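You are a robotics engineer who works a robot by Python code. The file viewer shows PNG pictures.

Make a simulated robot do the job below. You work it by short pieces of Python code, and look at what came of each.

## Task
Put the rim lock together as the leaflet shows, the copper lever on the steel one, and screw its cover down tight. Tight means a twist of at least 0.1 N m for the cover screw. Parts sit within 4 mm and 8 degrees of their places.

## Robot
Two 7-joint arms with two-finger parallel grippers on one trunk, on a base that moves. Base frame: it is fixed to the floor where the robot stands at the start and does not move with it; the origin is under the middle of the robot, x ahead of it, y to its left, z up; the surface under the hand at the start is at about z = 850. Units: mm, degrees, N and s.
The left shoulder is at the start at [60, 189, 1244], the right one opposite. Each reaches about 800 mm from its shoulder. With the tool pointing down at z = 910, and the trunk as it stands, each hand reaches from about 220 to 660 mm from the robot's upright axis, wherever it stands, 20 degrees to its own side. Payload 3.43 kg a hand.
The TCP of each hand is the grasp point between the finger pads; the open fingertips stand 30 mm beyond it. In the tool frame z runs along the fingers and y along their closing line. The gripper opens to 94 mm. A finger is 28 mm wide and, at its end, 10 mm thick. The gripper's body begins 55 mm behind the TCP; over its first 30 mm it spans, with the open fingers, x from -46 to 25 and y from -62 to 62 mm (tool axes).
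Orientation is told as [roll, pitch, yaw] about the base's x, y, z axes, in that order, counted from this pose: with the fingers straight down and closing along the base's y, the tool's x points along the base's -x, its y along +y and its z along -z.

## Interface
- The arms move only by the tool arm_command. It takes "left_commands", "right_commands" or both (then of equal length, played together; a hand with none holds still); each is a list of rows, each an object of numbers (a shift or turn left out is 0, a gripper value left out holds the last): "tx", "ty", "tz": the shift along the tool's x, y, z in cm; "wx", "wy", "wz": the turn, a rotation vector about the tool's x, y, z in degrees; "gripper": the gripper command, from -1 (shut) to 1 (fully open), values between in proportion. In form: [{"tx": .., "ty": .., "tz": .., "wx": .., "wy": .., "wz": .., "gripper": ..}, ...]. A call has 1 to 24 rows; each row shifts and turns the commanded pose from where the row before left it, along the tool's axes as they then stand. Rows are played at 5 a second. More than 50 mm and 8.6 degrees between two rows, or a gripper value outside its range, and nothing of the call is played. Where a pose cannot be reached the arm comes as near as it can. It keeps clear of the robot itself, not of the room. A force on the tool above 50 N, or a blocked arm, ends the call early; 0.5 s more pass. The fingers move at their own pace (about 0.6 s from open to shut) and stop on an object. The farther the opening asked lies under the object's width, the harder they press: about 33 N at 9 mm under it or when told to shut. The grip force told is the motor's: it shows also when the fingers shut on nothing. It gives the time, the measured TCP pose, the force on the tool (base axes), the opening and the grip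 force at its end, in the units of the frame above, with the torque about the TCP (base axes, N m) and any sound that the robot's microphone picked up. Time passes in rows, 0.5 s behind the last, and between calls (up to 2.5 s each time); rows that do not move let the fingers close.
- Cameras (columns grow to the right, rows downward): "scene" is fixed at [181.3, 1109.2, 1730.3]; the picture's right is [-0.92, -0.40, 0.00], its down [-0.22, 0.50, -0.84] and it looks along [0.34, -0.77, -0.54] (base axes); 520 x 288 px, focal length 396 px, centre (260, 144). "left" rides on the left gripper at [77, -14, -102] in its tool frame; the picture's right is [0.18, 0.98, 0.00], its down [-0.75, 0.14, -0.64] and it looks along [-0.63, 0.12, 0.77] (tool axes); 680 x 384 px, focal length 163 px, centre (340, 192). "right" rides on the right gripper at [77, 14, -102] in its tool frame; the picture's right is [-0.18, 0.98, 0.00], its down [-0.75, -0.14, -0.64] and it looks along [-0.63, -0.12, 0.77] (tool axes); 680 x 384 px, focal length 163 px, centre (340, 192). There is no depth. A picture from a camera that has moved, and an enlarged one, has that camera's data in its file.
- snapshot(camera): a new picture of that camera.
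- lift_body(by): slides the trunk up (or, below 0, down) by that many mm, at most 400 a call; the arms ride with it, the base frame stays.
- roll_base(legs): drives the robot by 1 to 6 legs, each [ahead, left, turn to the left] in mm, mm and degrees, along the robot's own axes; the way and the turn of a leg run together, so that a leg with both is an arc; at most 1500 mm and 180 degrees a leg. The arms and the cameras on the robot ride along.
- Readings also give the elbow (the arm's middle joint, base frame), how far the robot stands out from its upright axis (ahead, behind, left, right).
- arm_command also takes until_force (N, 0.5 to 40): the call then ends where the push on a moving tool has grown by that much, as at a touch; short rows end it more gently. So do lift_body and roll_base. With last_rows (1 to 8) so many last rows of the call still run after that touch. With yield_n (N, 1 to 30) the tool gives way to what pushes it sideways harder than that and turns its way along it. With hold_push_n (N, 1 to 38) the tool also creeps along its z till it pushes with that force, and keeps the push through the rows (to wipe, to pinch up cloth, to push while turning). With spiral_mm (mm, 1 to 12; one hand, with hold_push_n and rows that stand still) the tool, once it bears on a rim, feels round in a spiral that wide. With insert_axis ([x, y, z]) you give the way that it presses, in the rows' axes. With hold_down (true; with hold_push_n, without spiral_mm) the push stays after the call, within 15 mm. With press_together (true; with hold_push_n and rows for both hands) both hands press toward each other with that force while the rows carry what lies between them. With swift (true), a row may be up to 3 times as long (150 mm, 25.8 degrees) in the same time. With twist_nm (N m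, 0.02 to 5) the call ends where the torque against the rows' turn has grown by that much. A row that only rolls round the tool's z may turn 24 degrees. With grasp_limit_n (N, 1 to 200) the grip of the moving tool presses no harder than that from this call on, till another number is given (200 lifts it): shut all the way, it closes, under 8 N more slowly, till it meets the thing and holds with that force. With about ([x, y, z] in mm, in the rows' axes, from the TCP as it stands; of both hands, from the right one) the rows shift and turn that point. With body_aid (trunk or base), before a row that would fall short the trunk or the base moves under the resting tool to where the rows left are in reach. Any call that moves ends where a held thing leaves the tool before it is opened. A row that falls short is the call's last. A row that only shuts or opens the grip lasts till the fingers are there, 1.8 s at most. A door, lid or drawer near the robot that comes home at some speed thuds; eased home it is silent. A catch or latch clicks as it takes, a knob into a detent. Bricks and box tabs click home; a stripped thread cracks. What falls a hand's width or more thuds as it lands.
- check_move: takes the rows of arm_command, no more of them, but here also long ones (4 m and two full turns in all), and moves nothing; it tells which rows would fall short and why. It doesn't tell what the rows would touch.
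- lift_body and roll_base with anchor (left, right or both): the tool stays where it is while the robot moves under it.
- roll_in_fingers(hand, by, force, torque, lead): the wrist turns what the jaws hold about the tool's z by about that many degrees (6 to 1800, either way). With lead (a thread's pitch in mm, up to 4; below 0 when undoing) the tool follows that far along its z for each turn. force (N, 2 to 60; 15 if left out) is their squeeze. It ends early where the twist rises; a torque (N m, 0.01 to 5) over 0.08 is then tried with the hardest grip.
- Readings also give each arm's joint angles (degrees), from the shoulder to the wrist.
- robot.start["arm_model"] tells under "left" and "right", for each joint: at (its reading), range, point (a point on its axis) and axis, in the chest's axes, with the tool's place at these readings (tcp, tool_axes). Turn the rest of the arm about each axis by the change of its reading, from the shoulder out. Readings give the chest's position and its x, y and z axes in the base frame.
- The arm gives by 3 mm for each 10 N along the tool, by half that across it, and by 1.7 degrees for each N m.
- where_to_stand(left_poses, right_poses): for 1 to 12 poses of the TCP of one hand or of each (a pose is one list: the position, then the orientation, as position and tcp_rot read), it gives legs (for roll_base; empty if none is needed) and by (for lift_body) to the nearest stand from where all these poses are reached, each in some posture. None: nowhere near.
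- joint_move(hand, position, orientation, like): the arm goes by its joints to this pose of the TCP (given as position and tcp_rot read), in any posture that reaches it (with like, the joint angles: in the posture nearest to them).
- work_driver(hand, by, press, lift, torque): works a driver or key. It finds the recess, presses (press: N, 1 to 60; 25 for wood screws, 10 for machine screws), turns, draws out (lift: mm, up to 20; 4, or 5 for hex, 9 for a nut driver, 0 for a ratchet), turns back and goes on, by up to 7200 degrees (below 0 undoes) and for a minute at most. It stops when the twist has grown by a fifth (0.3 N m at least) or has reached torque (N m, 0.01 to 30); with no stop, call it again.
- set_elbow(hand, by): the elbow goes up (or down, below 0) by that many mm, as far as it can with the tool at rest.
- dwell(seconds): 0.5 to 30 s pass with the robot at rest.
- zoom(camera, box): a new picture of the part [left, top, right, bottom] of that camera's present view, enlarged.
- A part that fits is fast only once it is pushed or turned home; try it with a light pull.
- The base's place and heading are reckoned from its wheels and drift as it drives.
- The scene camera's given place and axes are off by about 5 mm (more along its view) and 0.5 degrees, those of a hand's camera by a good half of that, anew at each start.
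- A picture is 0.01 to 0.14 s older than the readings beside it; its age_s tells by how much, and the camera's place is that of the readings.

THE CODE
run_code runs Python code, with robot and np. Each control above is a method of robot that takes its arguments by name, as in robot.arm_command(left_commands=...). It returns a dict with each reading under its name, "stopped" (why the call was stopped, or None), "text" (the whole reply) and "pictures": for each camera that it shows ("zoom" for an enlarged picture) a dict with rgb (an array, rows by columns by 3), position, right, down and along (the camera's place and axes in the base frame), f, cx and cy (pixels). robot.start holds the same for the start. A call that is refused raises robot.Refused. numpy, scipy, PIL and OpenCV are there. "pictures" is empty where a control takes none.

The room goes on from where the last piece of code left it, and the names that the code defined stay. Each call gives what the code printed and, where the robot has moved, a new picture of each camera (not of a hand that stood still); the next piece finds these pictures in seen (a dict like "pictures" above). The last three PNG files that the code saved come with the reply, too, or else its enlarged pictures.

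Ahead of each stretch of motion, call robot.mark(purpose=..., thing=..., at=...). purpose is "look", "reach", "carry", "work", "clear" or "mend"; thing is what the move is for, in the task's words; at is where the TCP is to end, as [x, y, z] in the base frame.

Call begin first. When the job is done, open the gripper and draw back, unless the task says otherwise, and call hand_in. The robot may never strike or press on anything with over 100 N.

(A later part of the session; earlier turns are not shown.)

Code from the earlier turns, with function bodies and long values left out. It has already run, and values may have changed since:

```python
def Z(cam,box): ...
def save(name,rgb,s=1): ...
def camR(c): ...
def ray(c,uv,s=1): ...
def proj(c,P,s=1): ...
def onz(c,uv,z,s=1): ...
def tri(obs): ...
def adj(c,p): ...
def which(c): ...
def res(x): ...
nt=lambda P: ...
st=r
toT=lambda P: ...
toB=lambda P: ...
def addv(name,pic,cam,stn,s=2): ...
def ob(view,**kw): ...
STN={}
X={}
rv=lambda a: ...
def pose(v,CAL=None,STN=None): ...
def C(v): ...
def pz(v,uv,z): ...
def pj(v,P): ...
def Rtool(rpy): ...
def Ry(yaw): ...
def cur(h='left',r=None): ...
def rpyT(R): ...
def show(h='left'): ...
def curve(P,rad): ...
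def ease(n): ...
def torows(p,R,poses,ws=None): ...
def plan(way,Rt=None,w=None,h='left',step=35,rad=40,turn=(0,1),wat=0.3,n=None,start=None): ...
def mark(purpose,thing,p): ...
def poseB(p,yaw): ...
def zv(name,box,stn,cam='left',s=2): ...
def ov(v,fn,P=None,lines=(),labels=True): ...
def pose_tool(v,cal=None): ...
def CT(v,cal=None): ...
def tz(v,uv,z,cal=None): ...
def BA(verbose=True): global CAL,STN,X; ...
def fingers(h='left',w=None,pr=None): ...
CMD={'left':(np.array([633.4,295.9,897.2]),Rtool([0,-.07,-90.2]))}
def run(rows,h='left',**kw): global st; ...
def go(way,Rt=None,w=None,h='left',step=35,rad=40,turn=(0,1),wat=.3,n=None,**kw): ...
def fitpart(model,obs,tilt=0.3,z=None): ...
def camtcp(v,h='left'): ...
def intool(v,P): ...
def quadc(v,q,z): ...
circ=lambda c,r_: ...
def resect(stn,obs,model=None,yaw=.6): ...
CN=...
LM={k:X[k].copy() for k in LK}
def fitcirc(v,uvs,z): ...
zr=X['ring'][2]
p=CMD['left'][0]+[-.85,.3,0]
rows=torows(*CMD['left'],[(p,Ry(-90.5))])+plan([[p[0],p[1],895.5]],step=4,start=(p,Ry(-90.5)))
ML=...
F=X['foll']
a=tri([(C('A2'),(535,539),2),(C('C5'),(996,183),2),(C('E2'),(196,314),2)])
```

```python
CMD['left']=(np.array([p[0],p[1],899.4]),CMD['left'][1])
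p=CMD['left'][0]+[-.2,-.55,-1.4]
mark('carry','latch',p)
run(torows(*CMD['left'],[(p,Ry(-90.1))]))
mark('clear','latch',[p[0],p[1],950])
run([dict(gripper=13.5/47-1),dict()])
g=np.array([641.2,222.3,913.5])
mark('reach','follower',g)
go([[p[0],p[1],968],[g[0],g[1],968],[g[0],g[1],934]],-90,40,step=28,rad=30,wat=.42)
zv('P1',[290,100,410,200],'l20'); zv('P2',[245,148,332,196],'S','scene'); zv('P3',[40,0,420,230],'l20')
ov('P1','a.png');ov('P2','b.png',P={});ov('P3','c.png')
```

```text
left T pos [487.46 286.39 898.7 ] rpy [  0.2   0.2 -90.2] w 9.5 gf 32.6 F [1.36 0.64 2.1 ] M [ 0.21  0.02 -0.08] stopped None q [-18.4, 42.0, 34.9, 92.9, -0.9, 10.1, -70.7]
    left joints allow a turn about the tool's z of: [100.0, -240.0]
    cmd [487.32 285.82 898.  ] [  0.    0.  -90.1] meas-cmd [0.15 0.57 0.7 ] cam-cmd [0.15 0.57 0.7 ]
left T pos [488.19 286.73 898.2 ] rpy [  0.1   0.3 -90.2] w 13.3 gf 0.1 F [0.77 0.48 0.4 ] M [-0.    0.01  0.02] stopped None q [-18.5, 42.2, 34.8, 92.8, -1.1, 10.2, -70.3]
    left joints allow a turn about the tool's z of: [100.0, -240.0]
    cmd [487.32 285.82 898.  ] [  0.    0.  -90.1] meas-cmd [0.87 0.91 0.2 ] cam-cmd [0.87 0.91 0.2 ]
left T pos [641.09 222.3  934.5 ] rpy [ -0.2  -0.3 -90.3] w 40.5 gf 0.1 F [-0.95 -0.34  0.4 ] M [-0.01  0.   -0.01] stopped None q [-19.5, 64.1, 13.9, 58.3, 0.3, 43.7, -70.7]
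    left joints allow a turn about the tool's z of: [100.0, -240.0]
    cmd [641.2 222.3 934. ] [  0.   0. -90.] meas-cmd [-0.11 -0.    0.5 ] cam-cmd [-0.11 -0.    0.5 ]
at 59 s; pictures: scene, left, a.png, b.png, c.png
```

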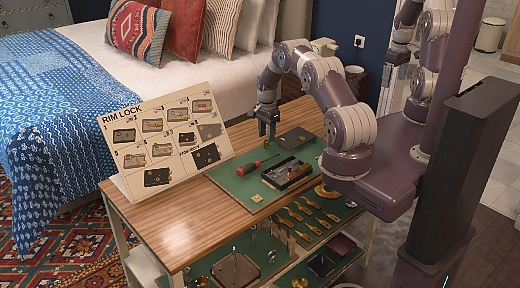

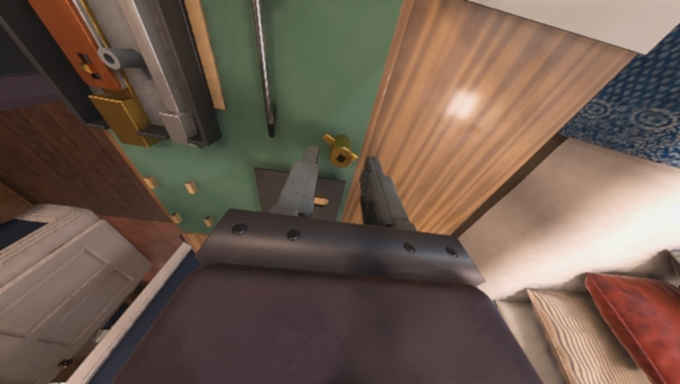

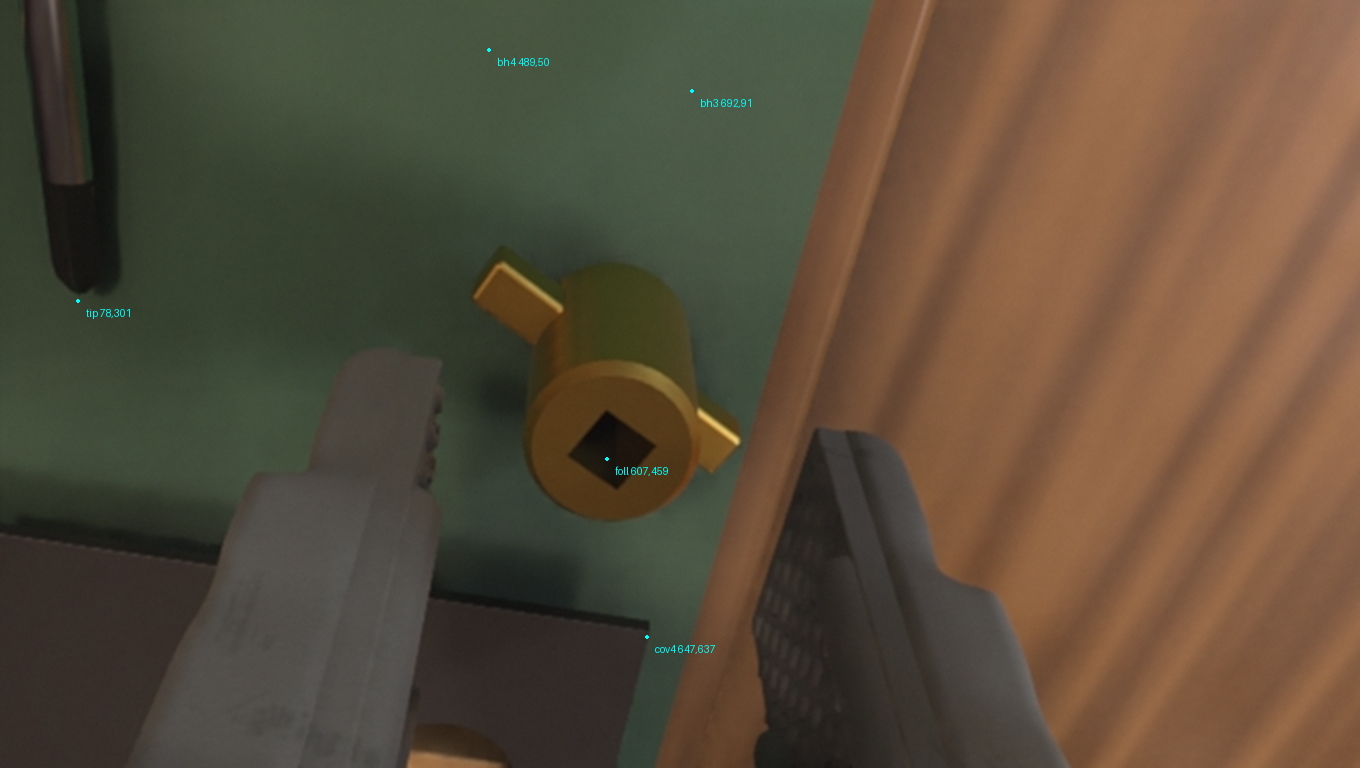

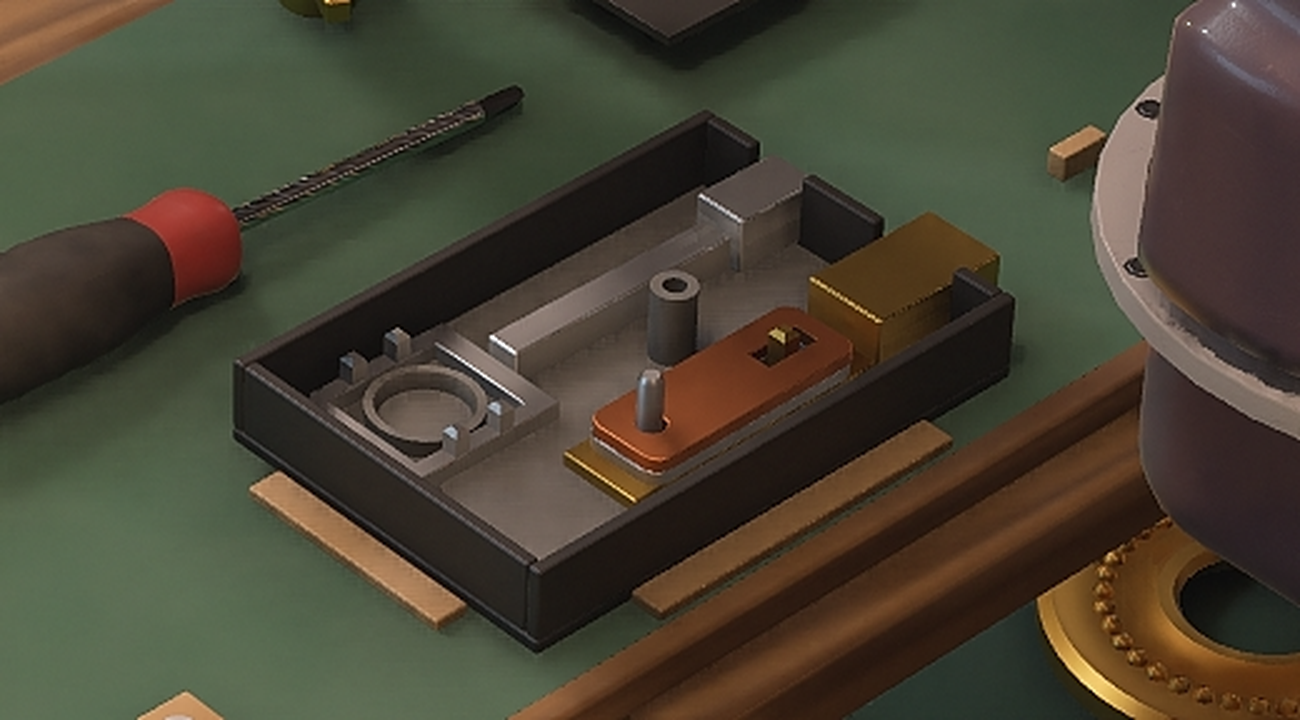

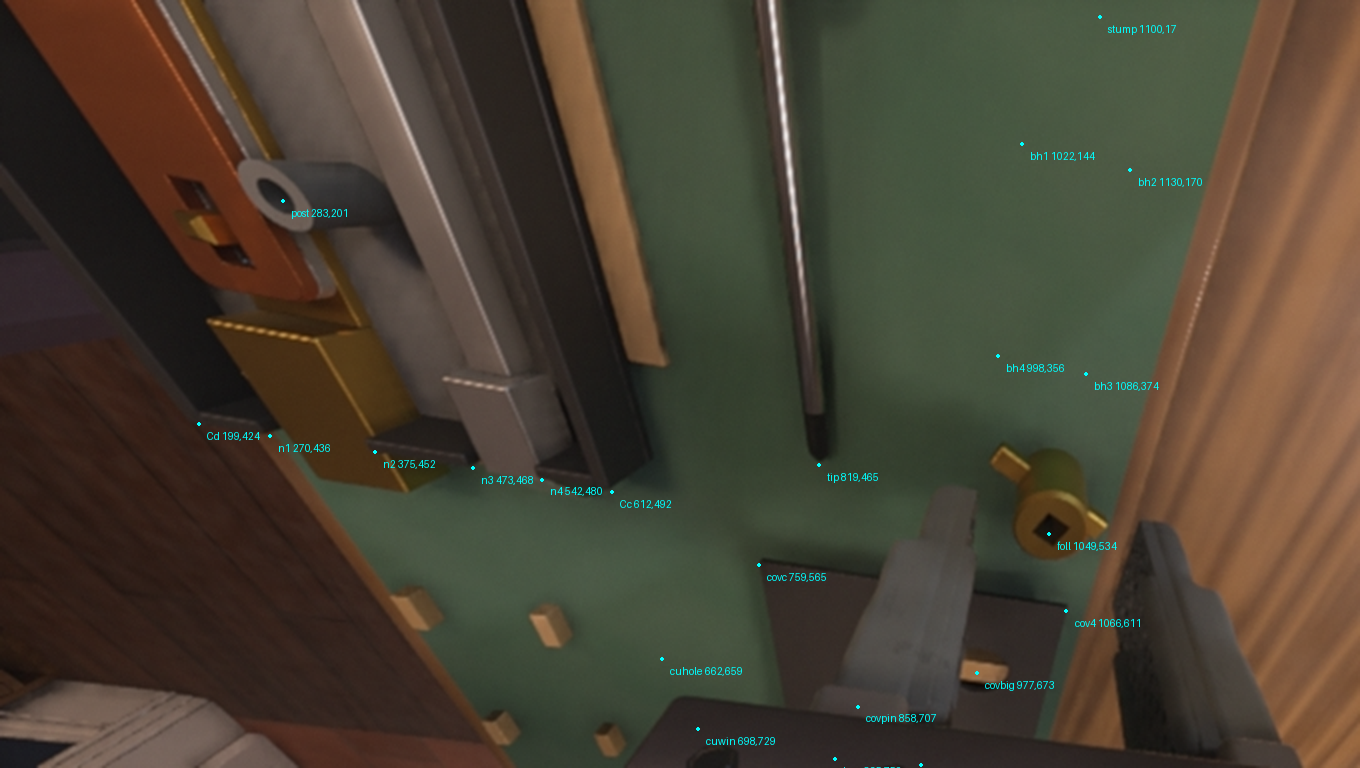

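```python
ob('P1',foll=(612,451),cov4=(650,631)); ob('P3',covc=(760,562))
BA(['foll','cov4','covc']); print(STN['l20']); F=X['foll']
P=np.array([pz('P1',q,F[2]) for q in [(607,410),(657,446),(617,490),(567,455)]]); e=np.roll(P,-1,0)-P; print(P.mean(0),np.degrees(np.arctan2(e[:,1],e[:,0]))%90)
A=np.array([pz('P1',q,874.6) for q in [(502,260),(473,298),(742,440),(712,473)]]); ax=(A[2]+A[3]-A[0]-A[1])/2; ang=np.degrees(np.arctan2(ax[1],ax[0])); print(A,A.mean(0),ang,np.linalg.norm(ax))
print(fitcirc('P1',[(524,440),(699,445),(612,360),(551,380),(675,385)],F[2]-1.5))
FM={'foll':F.copy(),**{f's{i}':P[i] for i in range(4)},**{f'a{i}':A[i] for i in range(4)},'bot':np.r_[F[:2],862.6]}
a=intool('P1',F); print(a)
p,R=CMD['left']; g=p+R@np.array([a[0],a[1],a[2]-17]); print(g)
if np.linalg.norm((g-p)[:2])<3 and abs(ang+30)<6:
    mark('reach','follower',g)
    go([g],step=9)
    run([dict(gripper=-1),dict()])
    zv('Q1',[290,100,410,200],'l21')
    if 19<st['left_width']<24:
        q=CN['ring']
        mark('carry','follower',[q[0],q[1],917])
        go([[g[0],g[1],975],[q[0],q[1],975],[q[0],q[1],932]],-90-ang,step=25,rad=30,turn=(.15,.88))
        zv('Q2',[290,100,410,200],'l22'); zv('Q3',[190,50,460,230],'l22')
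        ov('Q1','a.png',P={}); ov('Q2','b.png',P=CN); ov('Q3','c.png',P=CN)
```

```text
rms 0.5265274306991886 {'scene': array([-0.89,  8.13,  3.61, -0.45, -0.01,  0.02]), 'left': array([-0.86,  0.31,  4.52,  0.  , -0.04, -0.15]), 'right': array([-2.51, -1.14, -1.92, -0.08,  0.12,  0.12]), 'odo': array([0.87, 2.41, 0.08])} sd left [0.3  0.55 0.62 0.09 0.09 0.1 ]
  outlier LA Ca [0.14 3.04]
  outlier R1 ring [-0.36  2.51]
covc [550.57 184.09 879.05] [0.41 0.41 0.67]
foll [641.33 222.38 895.86] [0.43 0.43 0.68]
cov4 [654.53 183.99 878.55] [0.63 0.62 0.83]
[-0.26 -0.69  0.26 -0.03  0.01 -0.  ]
[641.37 222.47 895.86] [62.45 62.18 62.09 61.34]
[[624.69 235.17 874.6 ]
 [621.63 229.55 874.6 ]
 [661.09 216.13 874.6 ]
 [658.19 210.27 874.6 ]] [641.4  222.78 874.6 ] -27.70722500089248 41.20510031967108
(array([641.2 , 222.79, 894.36]), np.float64(10.782743217850754), np.float64(0.11419779501121319))
[ 1.12  0.28 39.29]
[641.48 223.42 911.71]
left T pos [641.69 222.91 911.7 ] rpy [ -0.2  -0.3 -90.3] w 40.5 gf 0.0 F [ 0.31 -0.19 -0.3 ] M [ 0.04 -0.02  0.02] stopped None q [-19.4, 67.3, 14.0, 56.3, 0.4, 42.4, -70.8]
    left joints allow a turn about the tool's z of: [100.0, -240.0]
    cmd [641.48 223.42 911.71] [  0.   0. -90.] meas-cmd [ 0.2  -0.51 -0.01] cam-cmd [ 0.2  -0.51 -0.01]
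left T pos [642.04 222.63 911.8 ] rpy [ -0.2  -0.2 -90.3] w 20.5 gf 33.3 F [0.01 0.45 0.9 ] M [-0.    0.01  0.  ] stopped None q [-19.4, 67.5, 13.9, 56.1, 0.3, 42.6, -70.7]
    left joints allow a turn about the tool's z of: [100.0, -240.0]
    cmd [641.48 223.42 911.71] [  0.   0. -90.] meas-cmd [ 0.56 -0.78  0.09] cam-cmd [ 0.56 -0.78  0.09]
left T pos [487.53 325.8  930.9 ] rpy [  0.    0.  -62.5] w 20.5 gf 32.9 F [-0.09 -0.04 -0.8 ] M [ 0.04 -0.03 -0.02] stopped None q [-11.9, 34.4, 36.2, 97.7, 0.0, 11.5, -50.3]
    left joints allow a turn about the tool's z of: [120.0, -220.0]
    cmd [487.4 326.  932. ] [  0.     0.   -62.29] meas-cmd [ 0.13 -0.2  -1.1 ] cam-cmd [ 0.13 -0.2  -1.1 ]
at 64 s; pictures: scene, left, a.png, b.png, c.png
```

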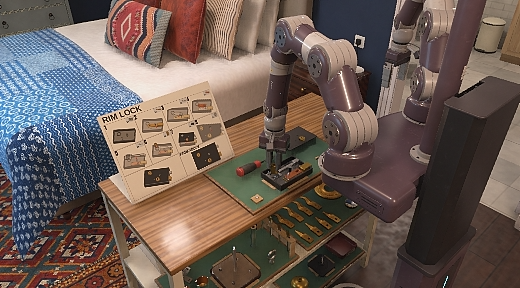

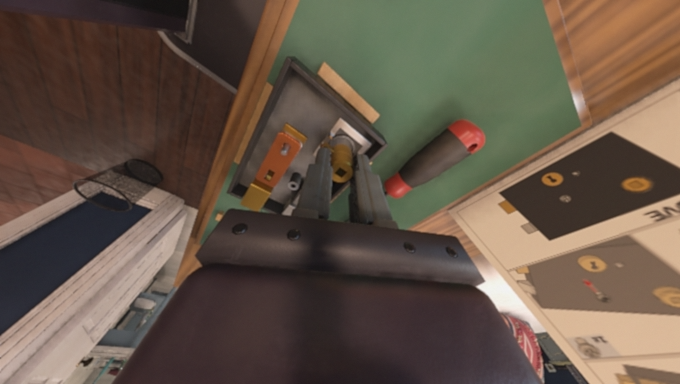

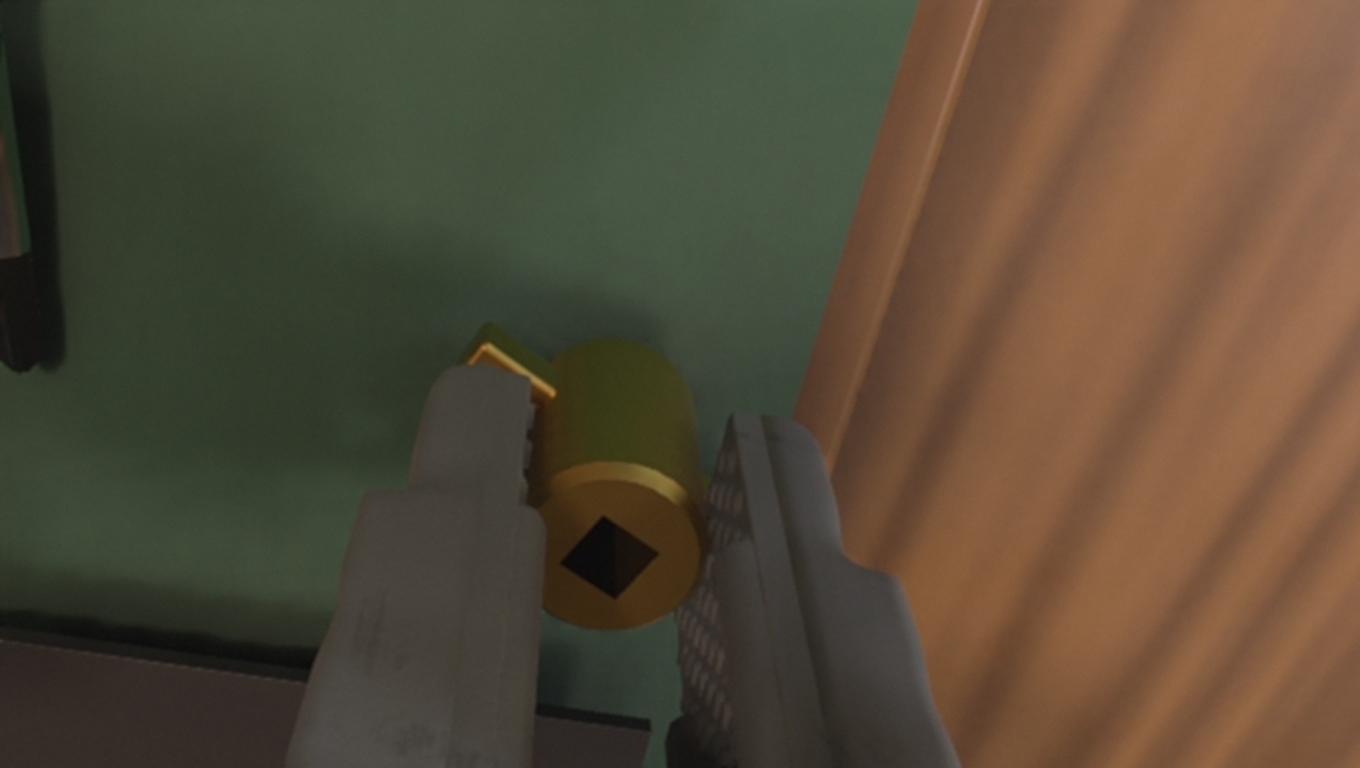

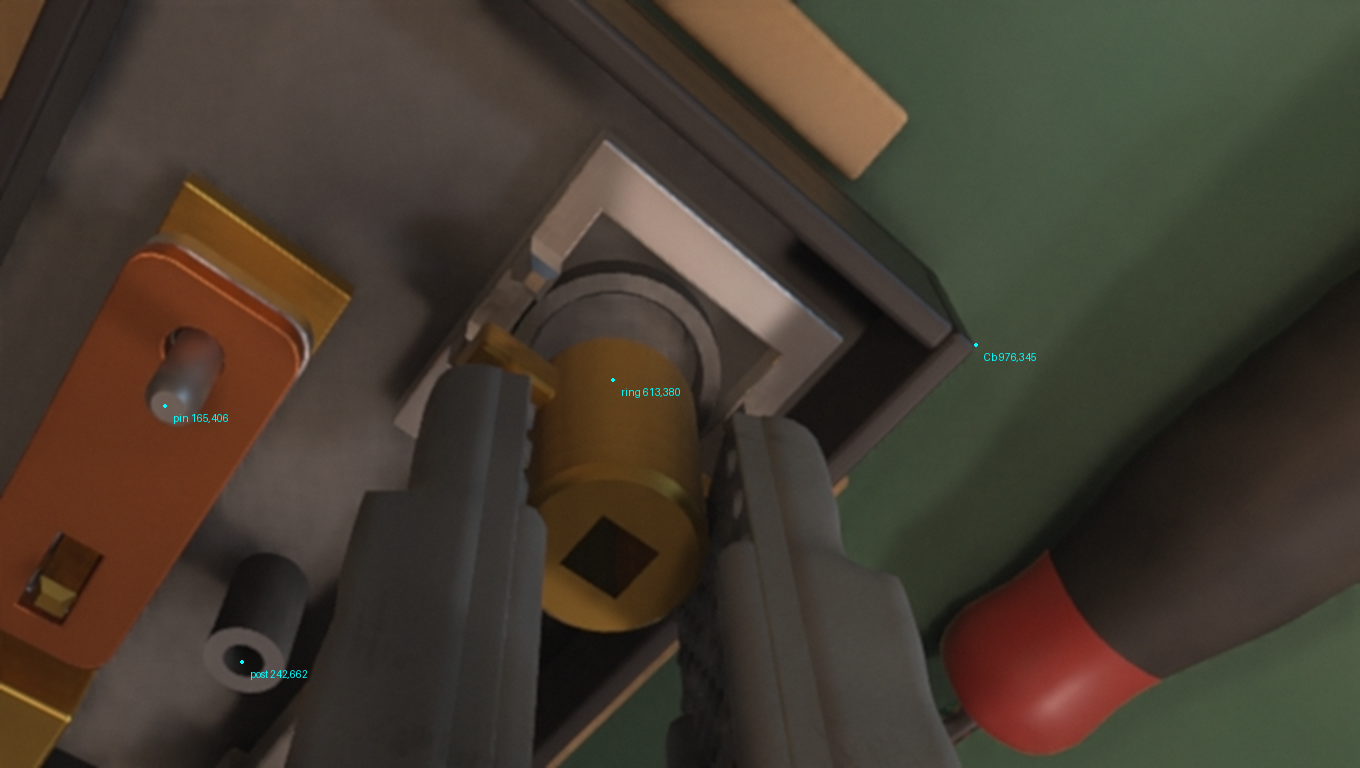

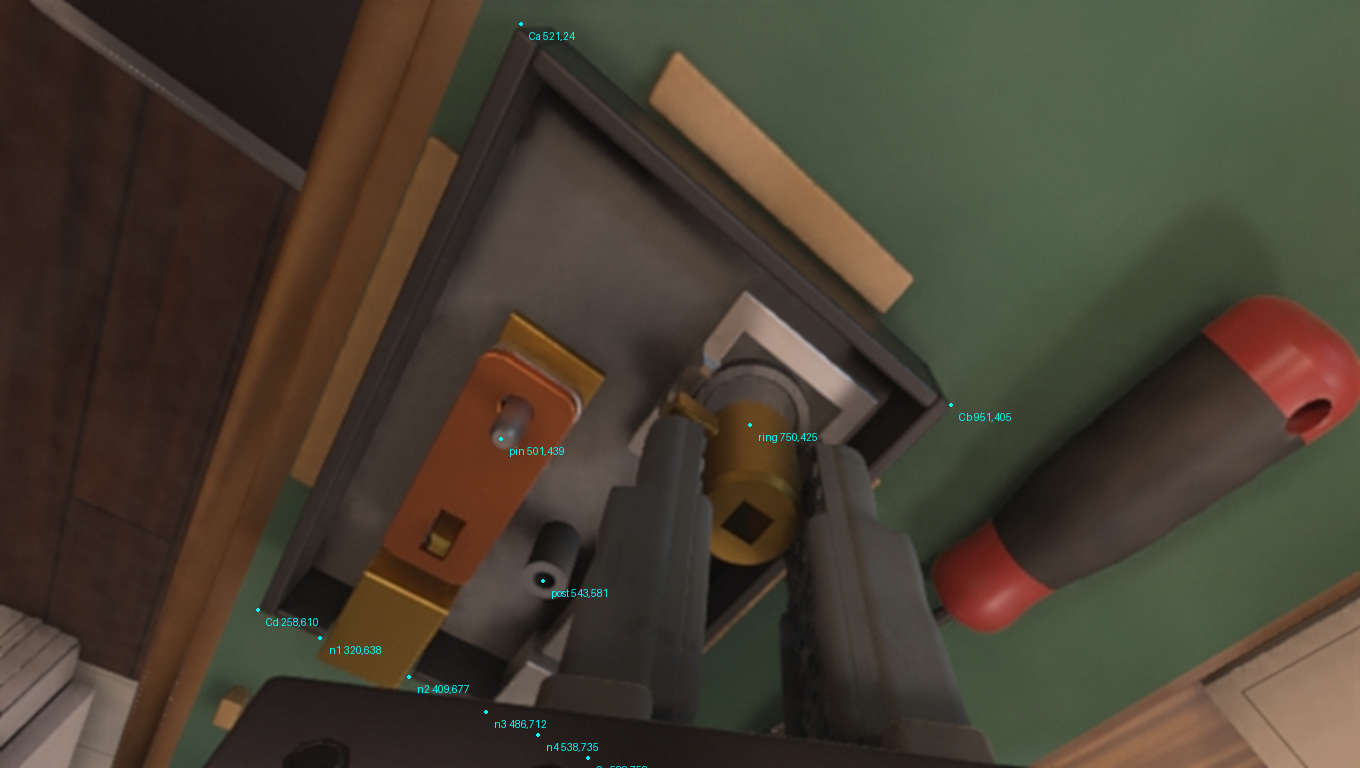

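```python
resect('l22',[('Q2','pin',(167,405)),('Q2','post',(243,660)),('Q2','Cb',(974,345)),('Q3','Ca',(519,27)),('Q3','Cd',(258,609))],CN)
print('ring',fitcirc('Q2',[(615,272),(722,380),(695,305),(540,303),(515,335),(712,430)],zr),fitcirc('Q2',[(615,291),(703,380),(680,318),(552,318),(532,345)],zr))
sq=[(604,516),(659,554),(615,599),(560,563)]
MF=fitpart(FM,[('Q2',f's{i}',sq[i]) for i in range(4)]+[('Q2','a0',(486,342))],z=('foll',914.5,1.))
print(MF['foll'],MF['bot'],MF['a0'],MF['a1'],MF['a2'],MF['a3'])
print('bottom edge',fitcirc('Q2',[(612,338),(565,351),(660,354),(685,382),(552,364)],MF['bot'][2]+1))
ML=fitpart(LM,[('Q2','latchc1',(606,137)),('Q2','latchc2',(845,341)),('Q2','latchc3',(394,424)),('Q2','w1',(603,211)),('Q2','w2',(779,357))],z=('fc',871,.5),tilt=.05)
print(ML['fc'],[ML[k] for k in('g1','g2','g3','g4')])
```

```text
resect [ 0.03  0.33  0.61 -0.01 -0.   -0.04] res [-0.55  0.47 -0.45  0.39 -0.21 -0.45  1.08 -0.42  0.74 -0.06]
ring (array([488.  , 325.94, 871.31]), np.float64(14.98342042049366), np.float64(0.45509346362355707)) (array([487.55, 326.5 , 871.31]), np.float64(11.957336173248132), np.float64(0.12780675448805212))
fit [-154.08  102.89   18.61    0.01    0.03   27.74] res [-0.13 -0.08  0.29 -0.27  0.02  0.23 -0.38  0.05  0.2   0.09  0.03  0.09 -0.03]
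[487.35 325.28 914.47] [487.33 325.28 881.21] [466.66 328.85 893.22] [466.57 322.45 893.22] [507.74 328.95 893.2 ] [507.9  322.41 893.2 ]
bottom edge (array([487.03, 326.31, 882.21]), np.float64(10.240208462401325), np.float64(0.11509652195703346))
fit [ -37.24 -177.01    4.28    0.     -0.    -90.34] res [ 0.54  1.23 -0.83 -1.33 -0.68 -0.77  0.21  0.82  0.66 -0.38  0.04 -0.05  0.62]
[487.8  325.96 871.31] [array([469.87, 332.87, 877.46]), array([469.87, 318.84, 877.44]), array([505.9 , 332.59, 877.48]), array([505.96, 318.6 , 877.48])]
at 64 s; pictures: none, as the robot has not moved
```

```python
p=CMD['left'][0]+[.15,.45,0]
mark('carry','follower',[p[0],p[1],917.3])
go([[p[0],p[1],930],[p[0],p[1],914.5]],step=3.5,rad=1,until_force=4)
zv('Q4',[270,80,420,210],'l23'); zv('Q5',[245,148,332,196],'S','scene'); print(camtcp('Q4')); ov('Q4','a.png',P=CN);ov('Q5','b.png',P={})
```

```text
left T pos [486.91 326.17 915.6 ] rpy [  0.    0.  -62.5] w 20.5 gf 33.4 F [ 0.13 -0.05 -0.7 ] M [0.   0.   0.03] stopped stopped in row 8 (left hand): the force on the tool changed by as much as was asked; the commanded pose now lies on the row's line, as far along as the tool got q [-11.9, 37.0, 36.8, 96.0, 0.1, 10.1, -50.3]
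    left joints allow a turn about the tool's z of: [120.0, -220.0]
    stopped in row 8 (left hand): the force on the tool changed by as much as was asked; the commanded pose now lies on the row's line, as far along as the tool got
    cmd [487.55 326.45 914.5 ] [  0.     0.   -62.29] meas-cmd [-0.64 -0.28  1.1 ] cam-cmd [-0.64 -0.28  1.1 ]
[486.42 326.55 916.4 ]
at 66 s; pictures: scene, left, a.png, b.png
```

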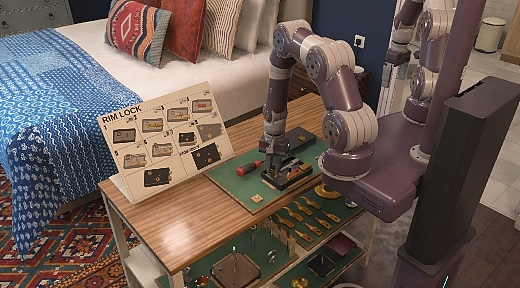

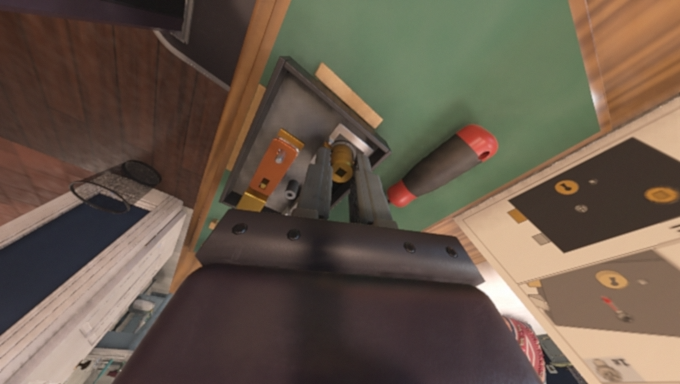

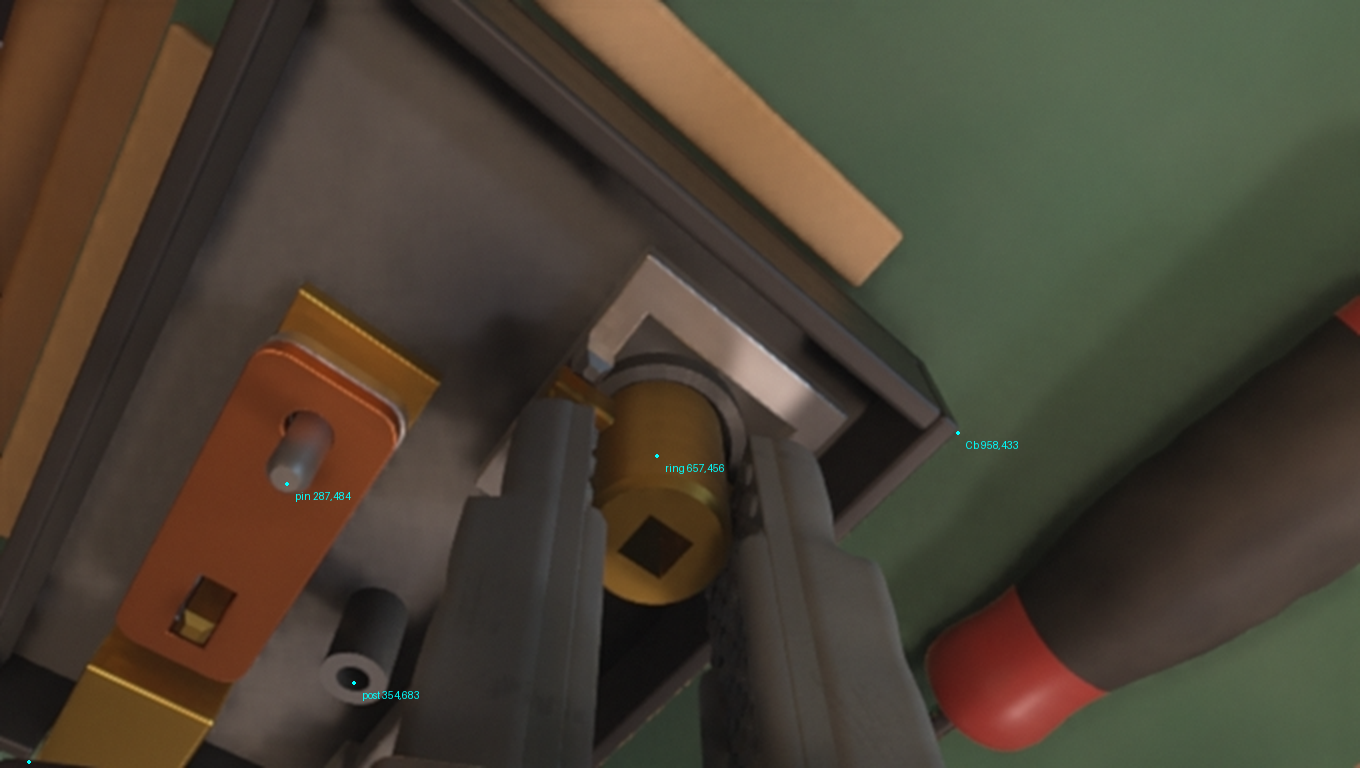

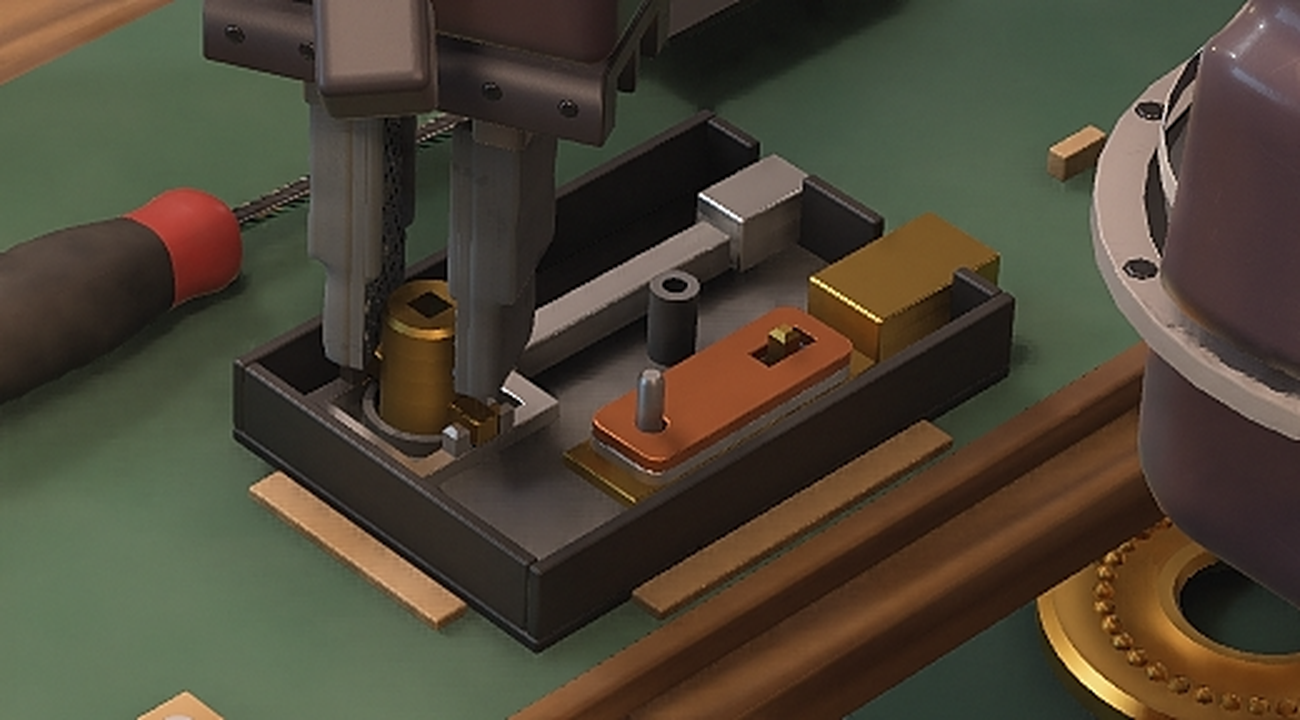

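```python
CMD['left']=(np.array([p[0],p[1],916.5]),CMD['left'][1])
mark('clear','follower',[p[0],p[1],955])
run([dict(gripper=30/47-1)])
g=np.array([572.3,96.4,910.5])
mark('reach','cover',g)
go([[p[0],p[1],968],[g[0],g[1],968],[g[0],g[1],930]],-74,38,step=30,rad=28,turn=(.2,.9))
zv('R2',[270,70,470,230],'l24'); zv('R3',[245,148,332,196],'S','scene'); zv('R4',[560,50,680,125],'r2','right')
ov('R2','a.png');ov('R3','b.png',P={});ov('R4','c.png',P={})
```

```text
left T pos [486.91 325.95 915.9 ] rpy [ -0.    0.1 -62.5] w 29.8 gf 0.1 F [ 0.27 -0.1   0.1 ] M [ 0.    0.02 -0.03] stopped None q [-12.0, 37.0, 36.8, 96.0, -0.2, 10.2, -50.0]
    left joints allow a turn about the tool's z of: [120.0, -220.0]
    cmd [487.55 326.45 916.5 ] [  0.     0.   -62.29] meas-cmd [-0.64 -0.5  -0.6 ] cam-cmd [-0.64 -0.5  -0.6 ]
left T pos [571.86  95.44 929.4 ] rpy [ -0.2   0.  -74.2] w 38.0 gf 0.1 F [-0.35  0.28  0.1 ] M [-0.02  0.04  0.  ] stopped None q [-35.5, 63.8, 15.3, 57.8, 0.2, 43.2, -38.6]
    left joints allow a turn about the tool's z of: [130.0, -210.0]
    cmd [572.3  96.4 930. ] [  0.   0. -74.] meas-cmd [-0.44 -0.96 -0.6 ] cam-cmd [-0.44 -0.96 -0.6 ]
at 70 s; pictures: scene, left, a.png, b.png, c.png
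```

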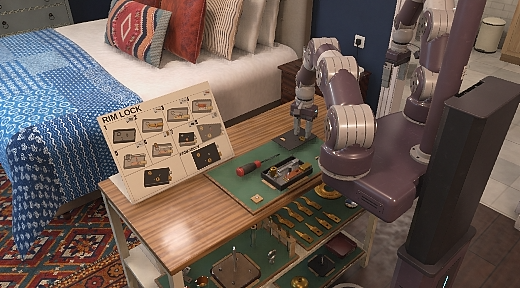

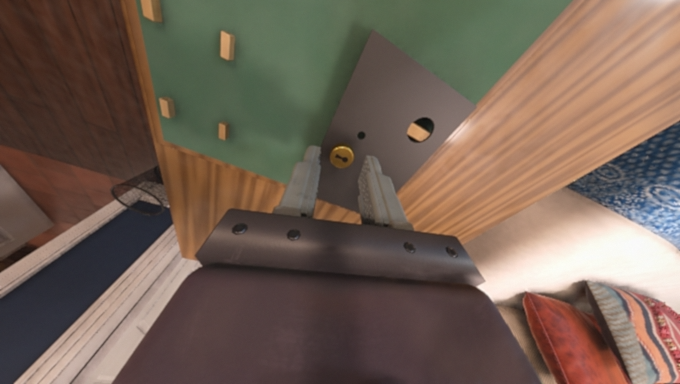

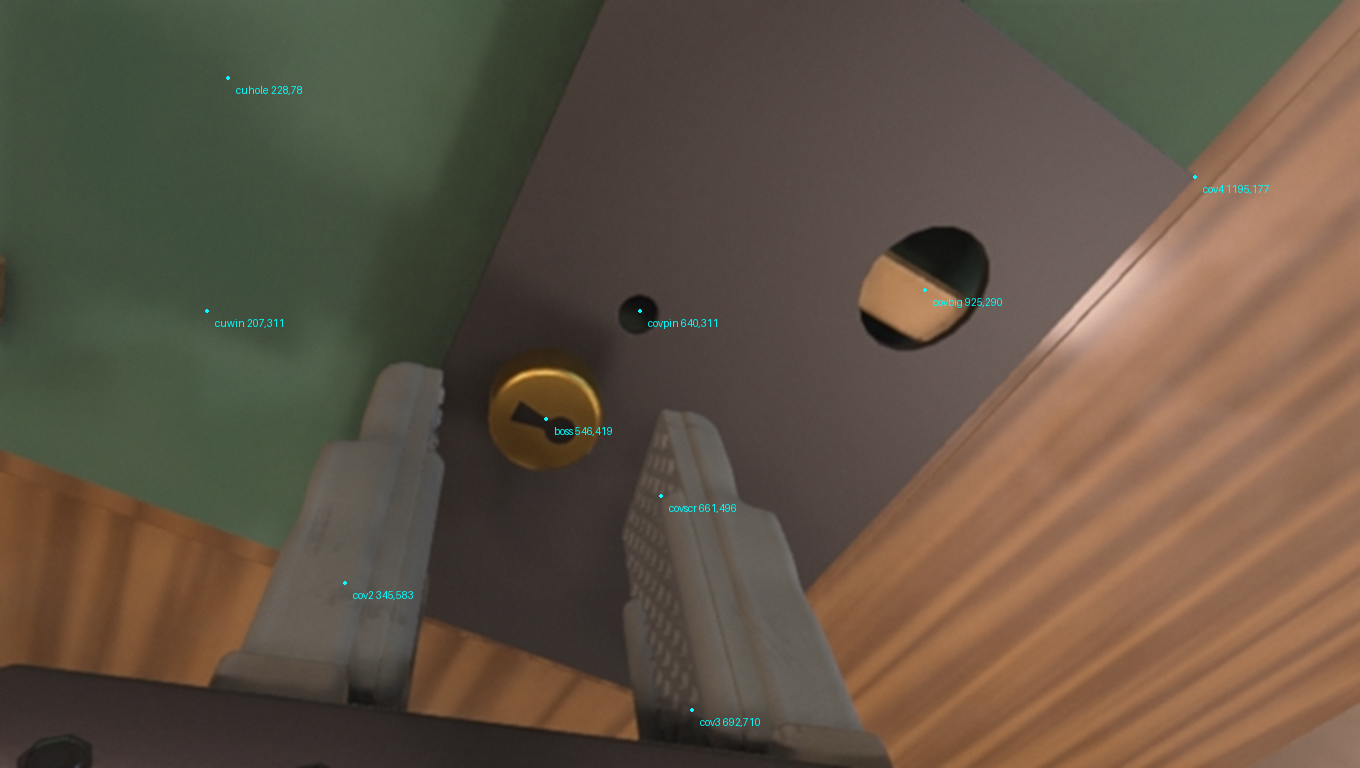

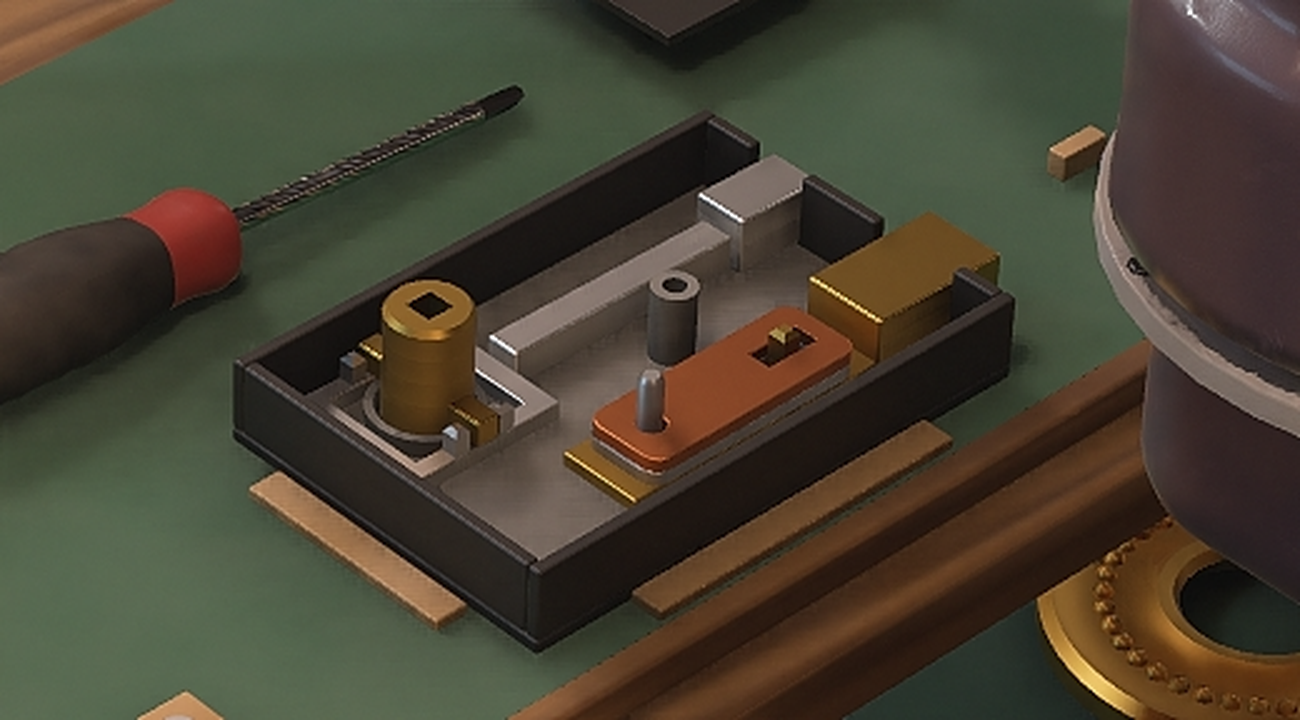

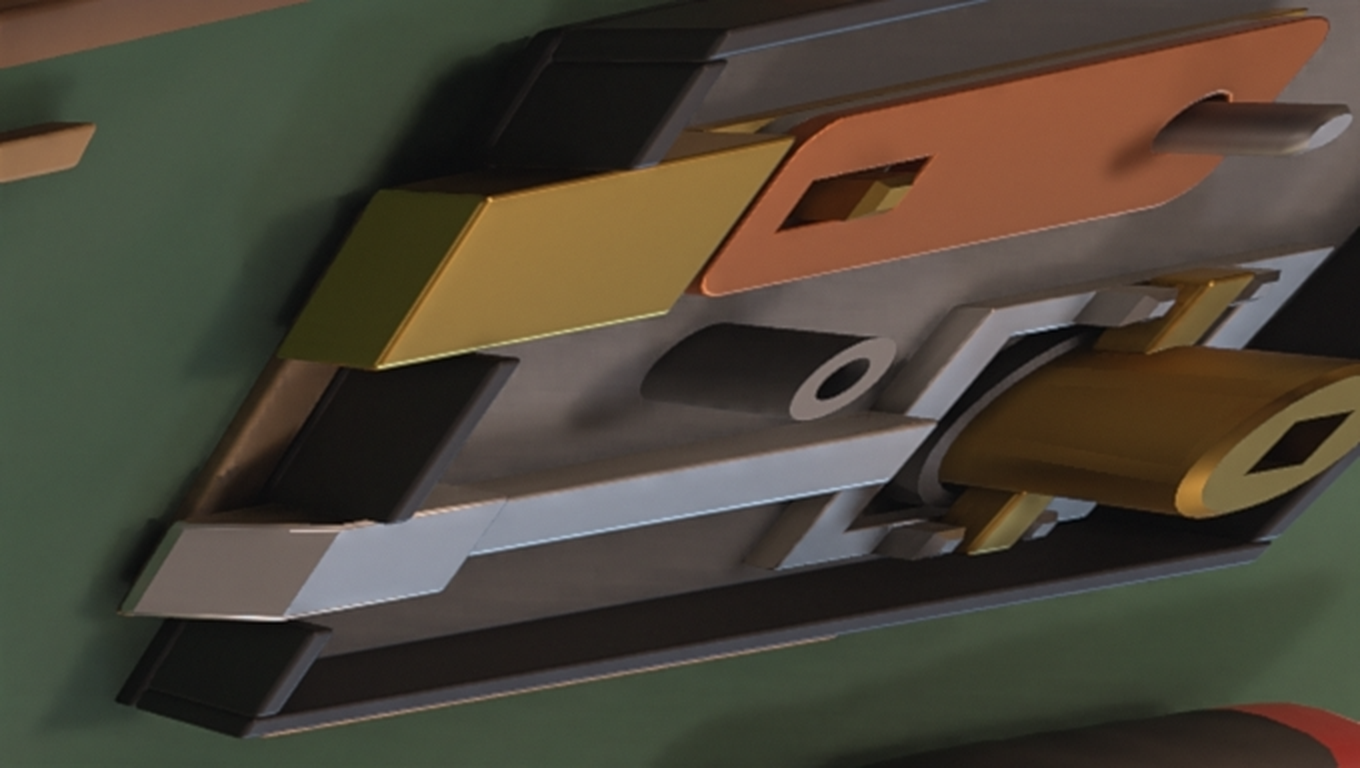

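```python
ob('R2',covpin=(638,315),covbig=(923,290),boss=(544,420))
zv('R5',[330,20,490,160],'l24')
BA(['boss','covpin','covbig','covscr','covc','cov4']); print(STN['l24'])
a=intool('R2',X['boss']); b=intool('R2',X['covpin']); print(a,b)
p,R=CMD['left']; g=p+R@np.array([a[0]-.5,a[1],b[2]-31.2]); print(g)
if np.linalg.norm((g-p)[:2])<3:
    mark('reach','cover',g)
    go([g],step=7)
    run([dict(gripper=-1),dict()])
    zv('T1',[310,10,510,190],'l25')
    if 18<st['left_width']<24:
        mark('carry','cover',[433.3,274.3,920.3])
        go([g+[0,0,20],g+[-8,10,32]],step=10,rad=12)
        zv('T2',[310,10,510,190],'l26'); zv('T3',[255,110,342,166],'S','scene')
        ov('T1','a.png'); ov('T2','b.png',P={}); ov('T3','c.png',P={})
```

```text
rms 0.5239956383778698 {'scene': array([-0.99,  8.15,  3.39, -0.45, -0.  ,  0.02]), 'left': array([-0.84,  0.3 ,  4.49,  0.  , -0.04, -0.15]), 'right': array([-2.6 , -1.15, -1.97, -0.08,  0.12,  0.12]), 'odo': array([0.82, 2.41, 0.08])} sd left [0.3  0.55 0.61 0.09 0.09 0.09]
  outlier LA Ca [0.14 3.05]
  outlier R1 ring [-0.36  2.51]
boss [572.32  96.41 888.69] [0.49 0.49 0.73]
covc [550.54 184.05 879.06] [0.39 0.39 0.66]
covpin [580.41 120.44 879.18] [0.47 0.47 0.68]
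covscr [606.84  86.52 879.18] [0.55 0.53 0.68]
covbig [626.42 148.34 879.14] [0.5  0.46 0.68]
cov4 [654.52 183.95 878.54] [0.62 0.61 0.83]
[ 0.13  0.27 -0.1   0.01 -0.01 -0.01]
[ 0.89  0.83 42.05] [21.81 15.19 51.51]
[573.    97.   909.69]
left T pos [572.43  96.82 909.8 ] rpy [ -0.3   0.  -74.2] w 38.0 gf 0.0 F [0.27 0.13 0.5 ] M [-0.01  0.   -0.01] stopped None q [-35.4, 67.1, 15.2, 55.6, 0.3, 42.3, -38.6]
    left joints allow a turn about the tool's z of: [130.0, -210.0]
    cmd [573.    97.   909.69] [  0.   0. -74.] meas-cmd [-0.57 -0.18  0.11] cam-cmd [-0.57 -0.18  0.11]
left T pos [572.65  96.59 909.8 ] rpy [  0.   -0.2 -74.2] w 21.9 gf 33.0 F [-0.45  0.01 -0.5 ] M [ 0.08 -0.04  0.04] stopped None q [-35.4, 66.7, 15.5, 56.0, 0.3, 41.5, -38.7]
    left joints allow a turn about the tool's z of: [130.0, -210.0]
    cmd [573.    97.   909.69] [  0.   0. -74.] meas-cmd [-0.35 -0.41  0.11] cam-cmd [-0.35 -0.41  0.11]
left T pos [564.44 105.54 942.4 ] rpy [  0.    0.1 -74.1] w 21.9 gf 33.1 F [ 0.17 -0.36 -3.7 ] M [-0.01  0.09  0.01] stopped None q [-35.2, 58.9, 17.5, 62.5, 0.0, 41.0, -38.6]
    left joints allow a turn about the tool's z of: [130.0, -210.0]
    cmd [565.   107.   941.69] [  0.   0. -74.] meas-cmd [-0.56 -1.46  0.71] cam-cmd [-0.56 -1.46  0.71]
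at 73 s; pictures: scene, left, a.png, b.png, c.png
```

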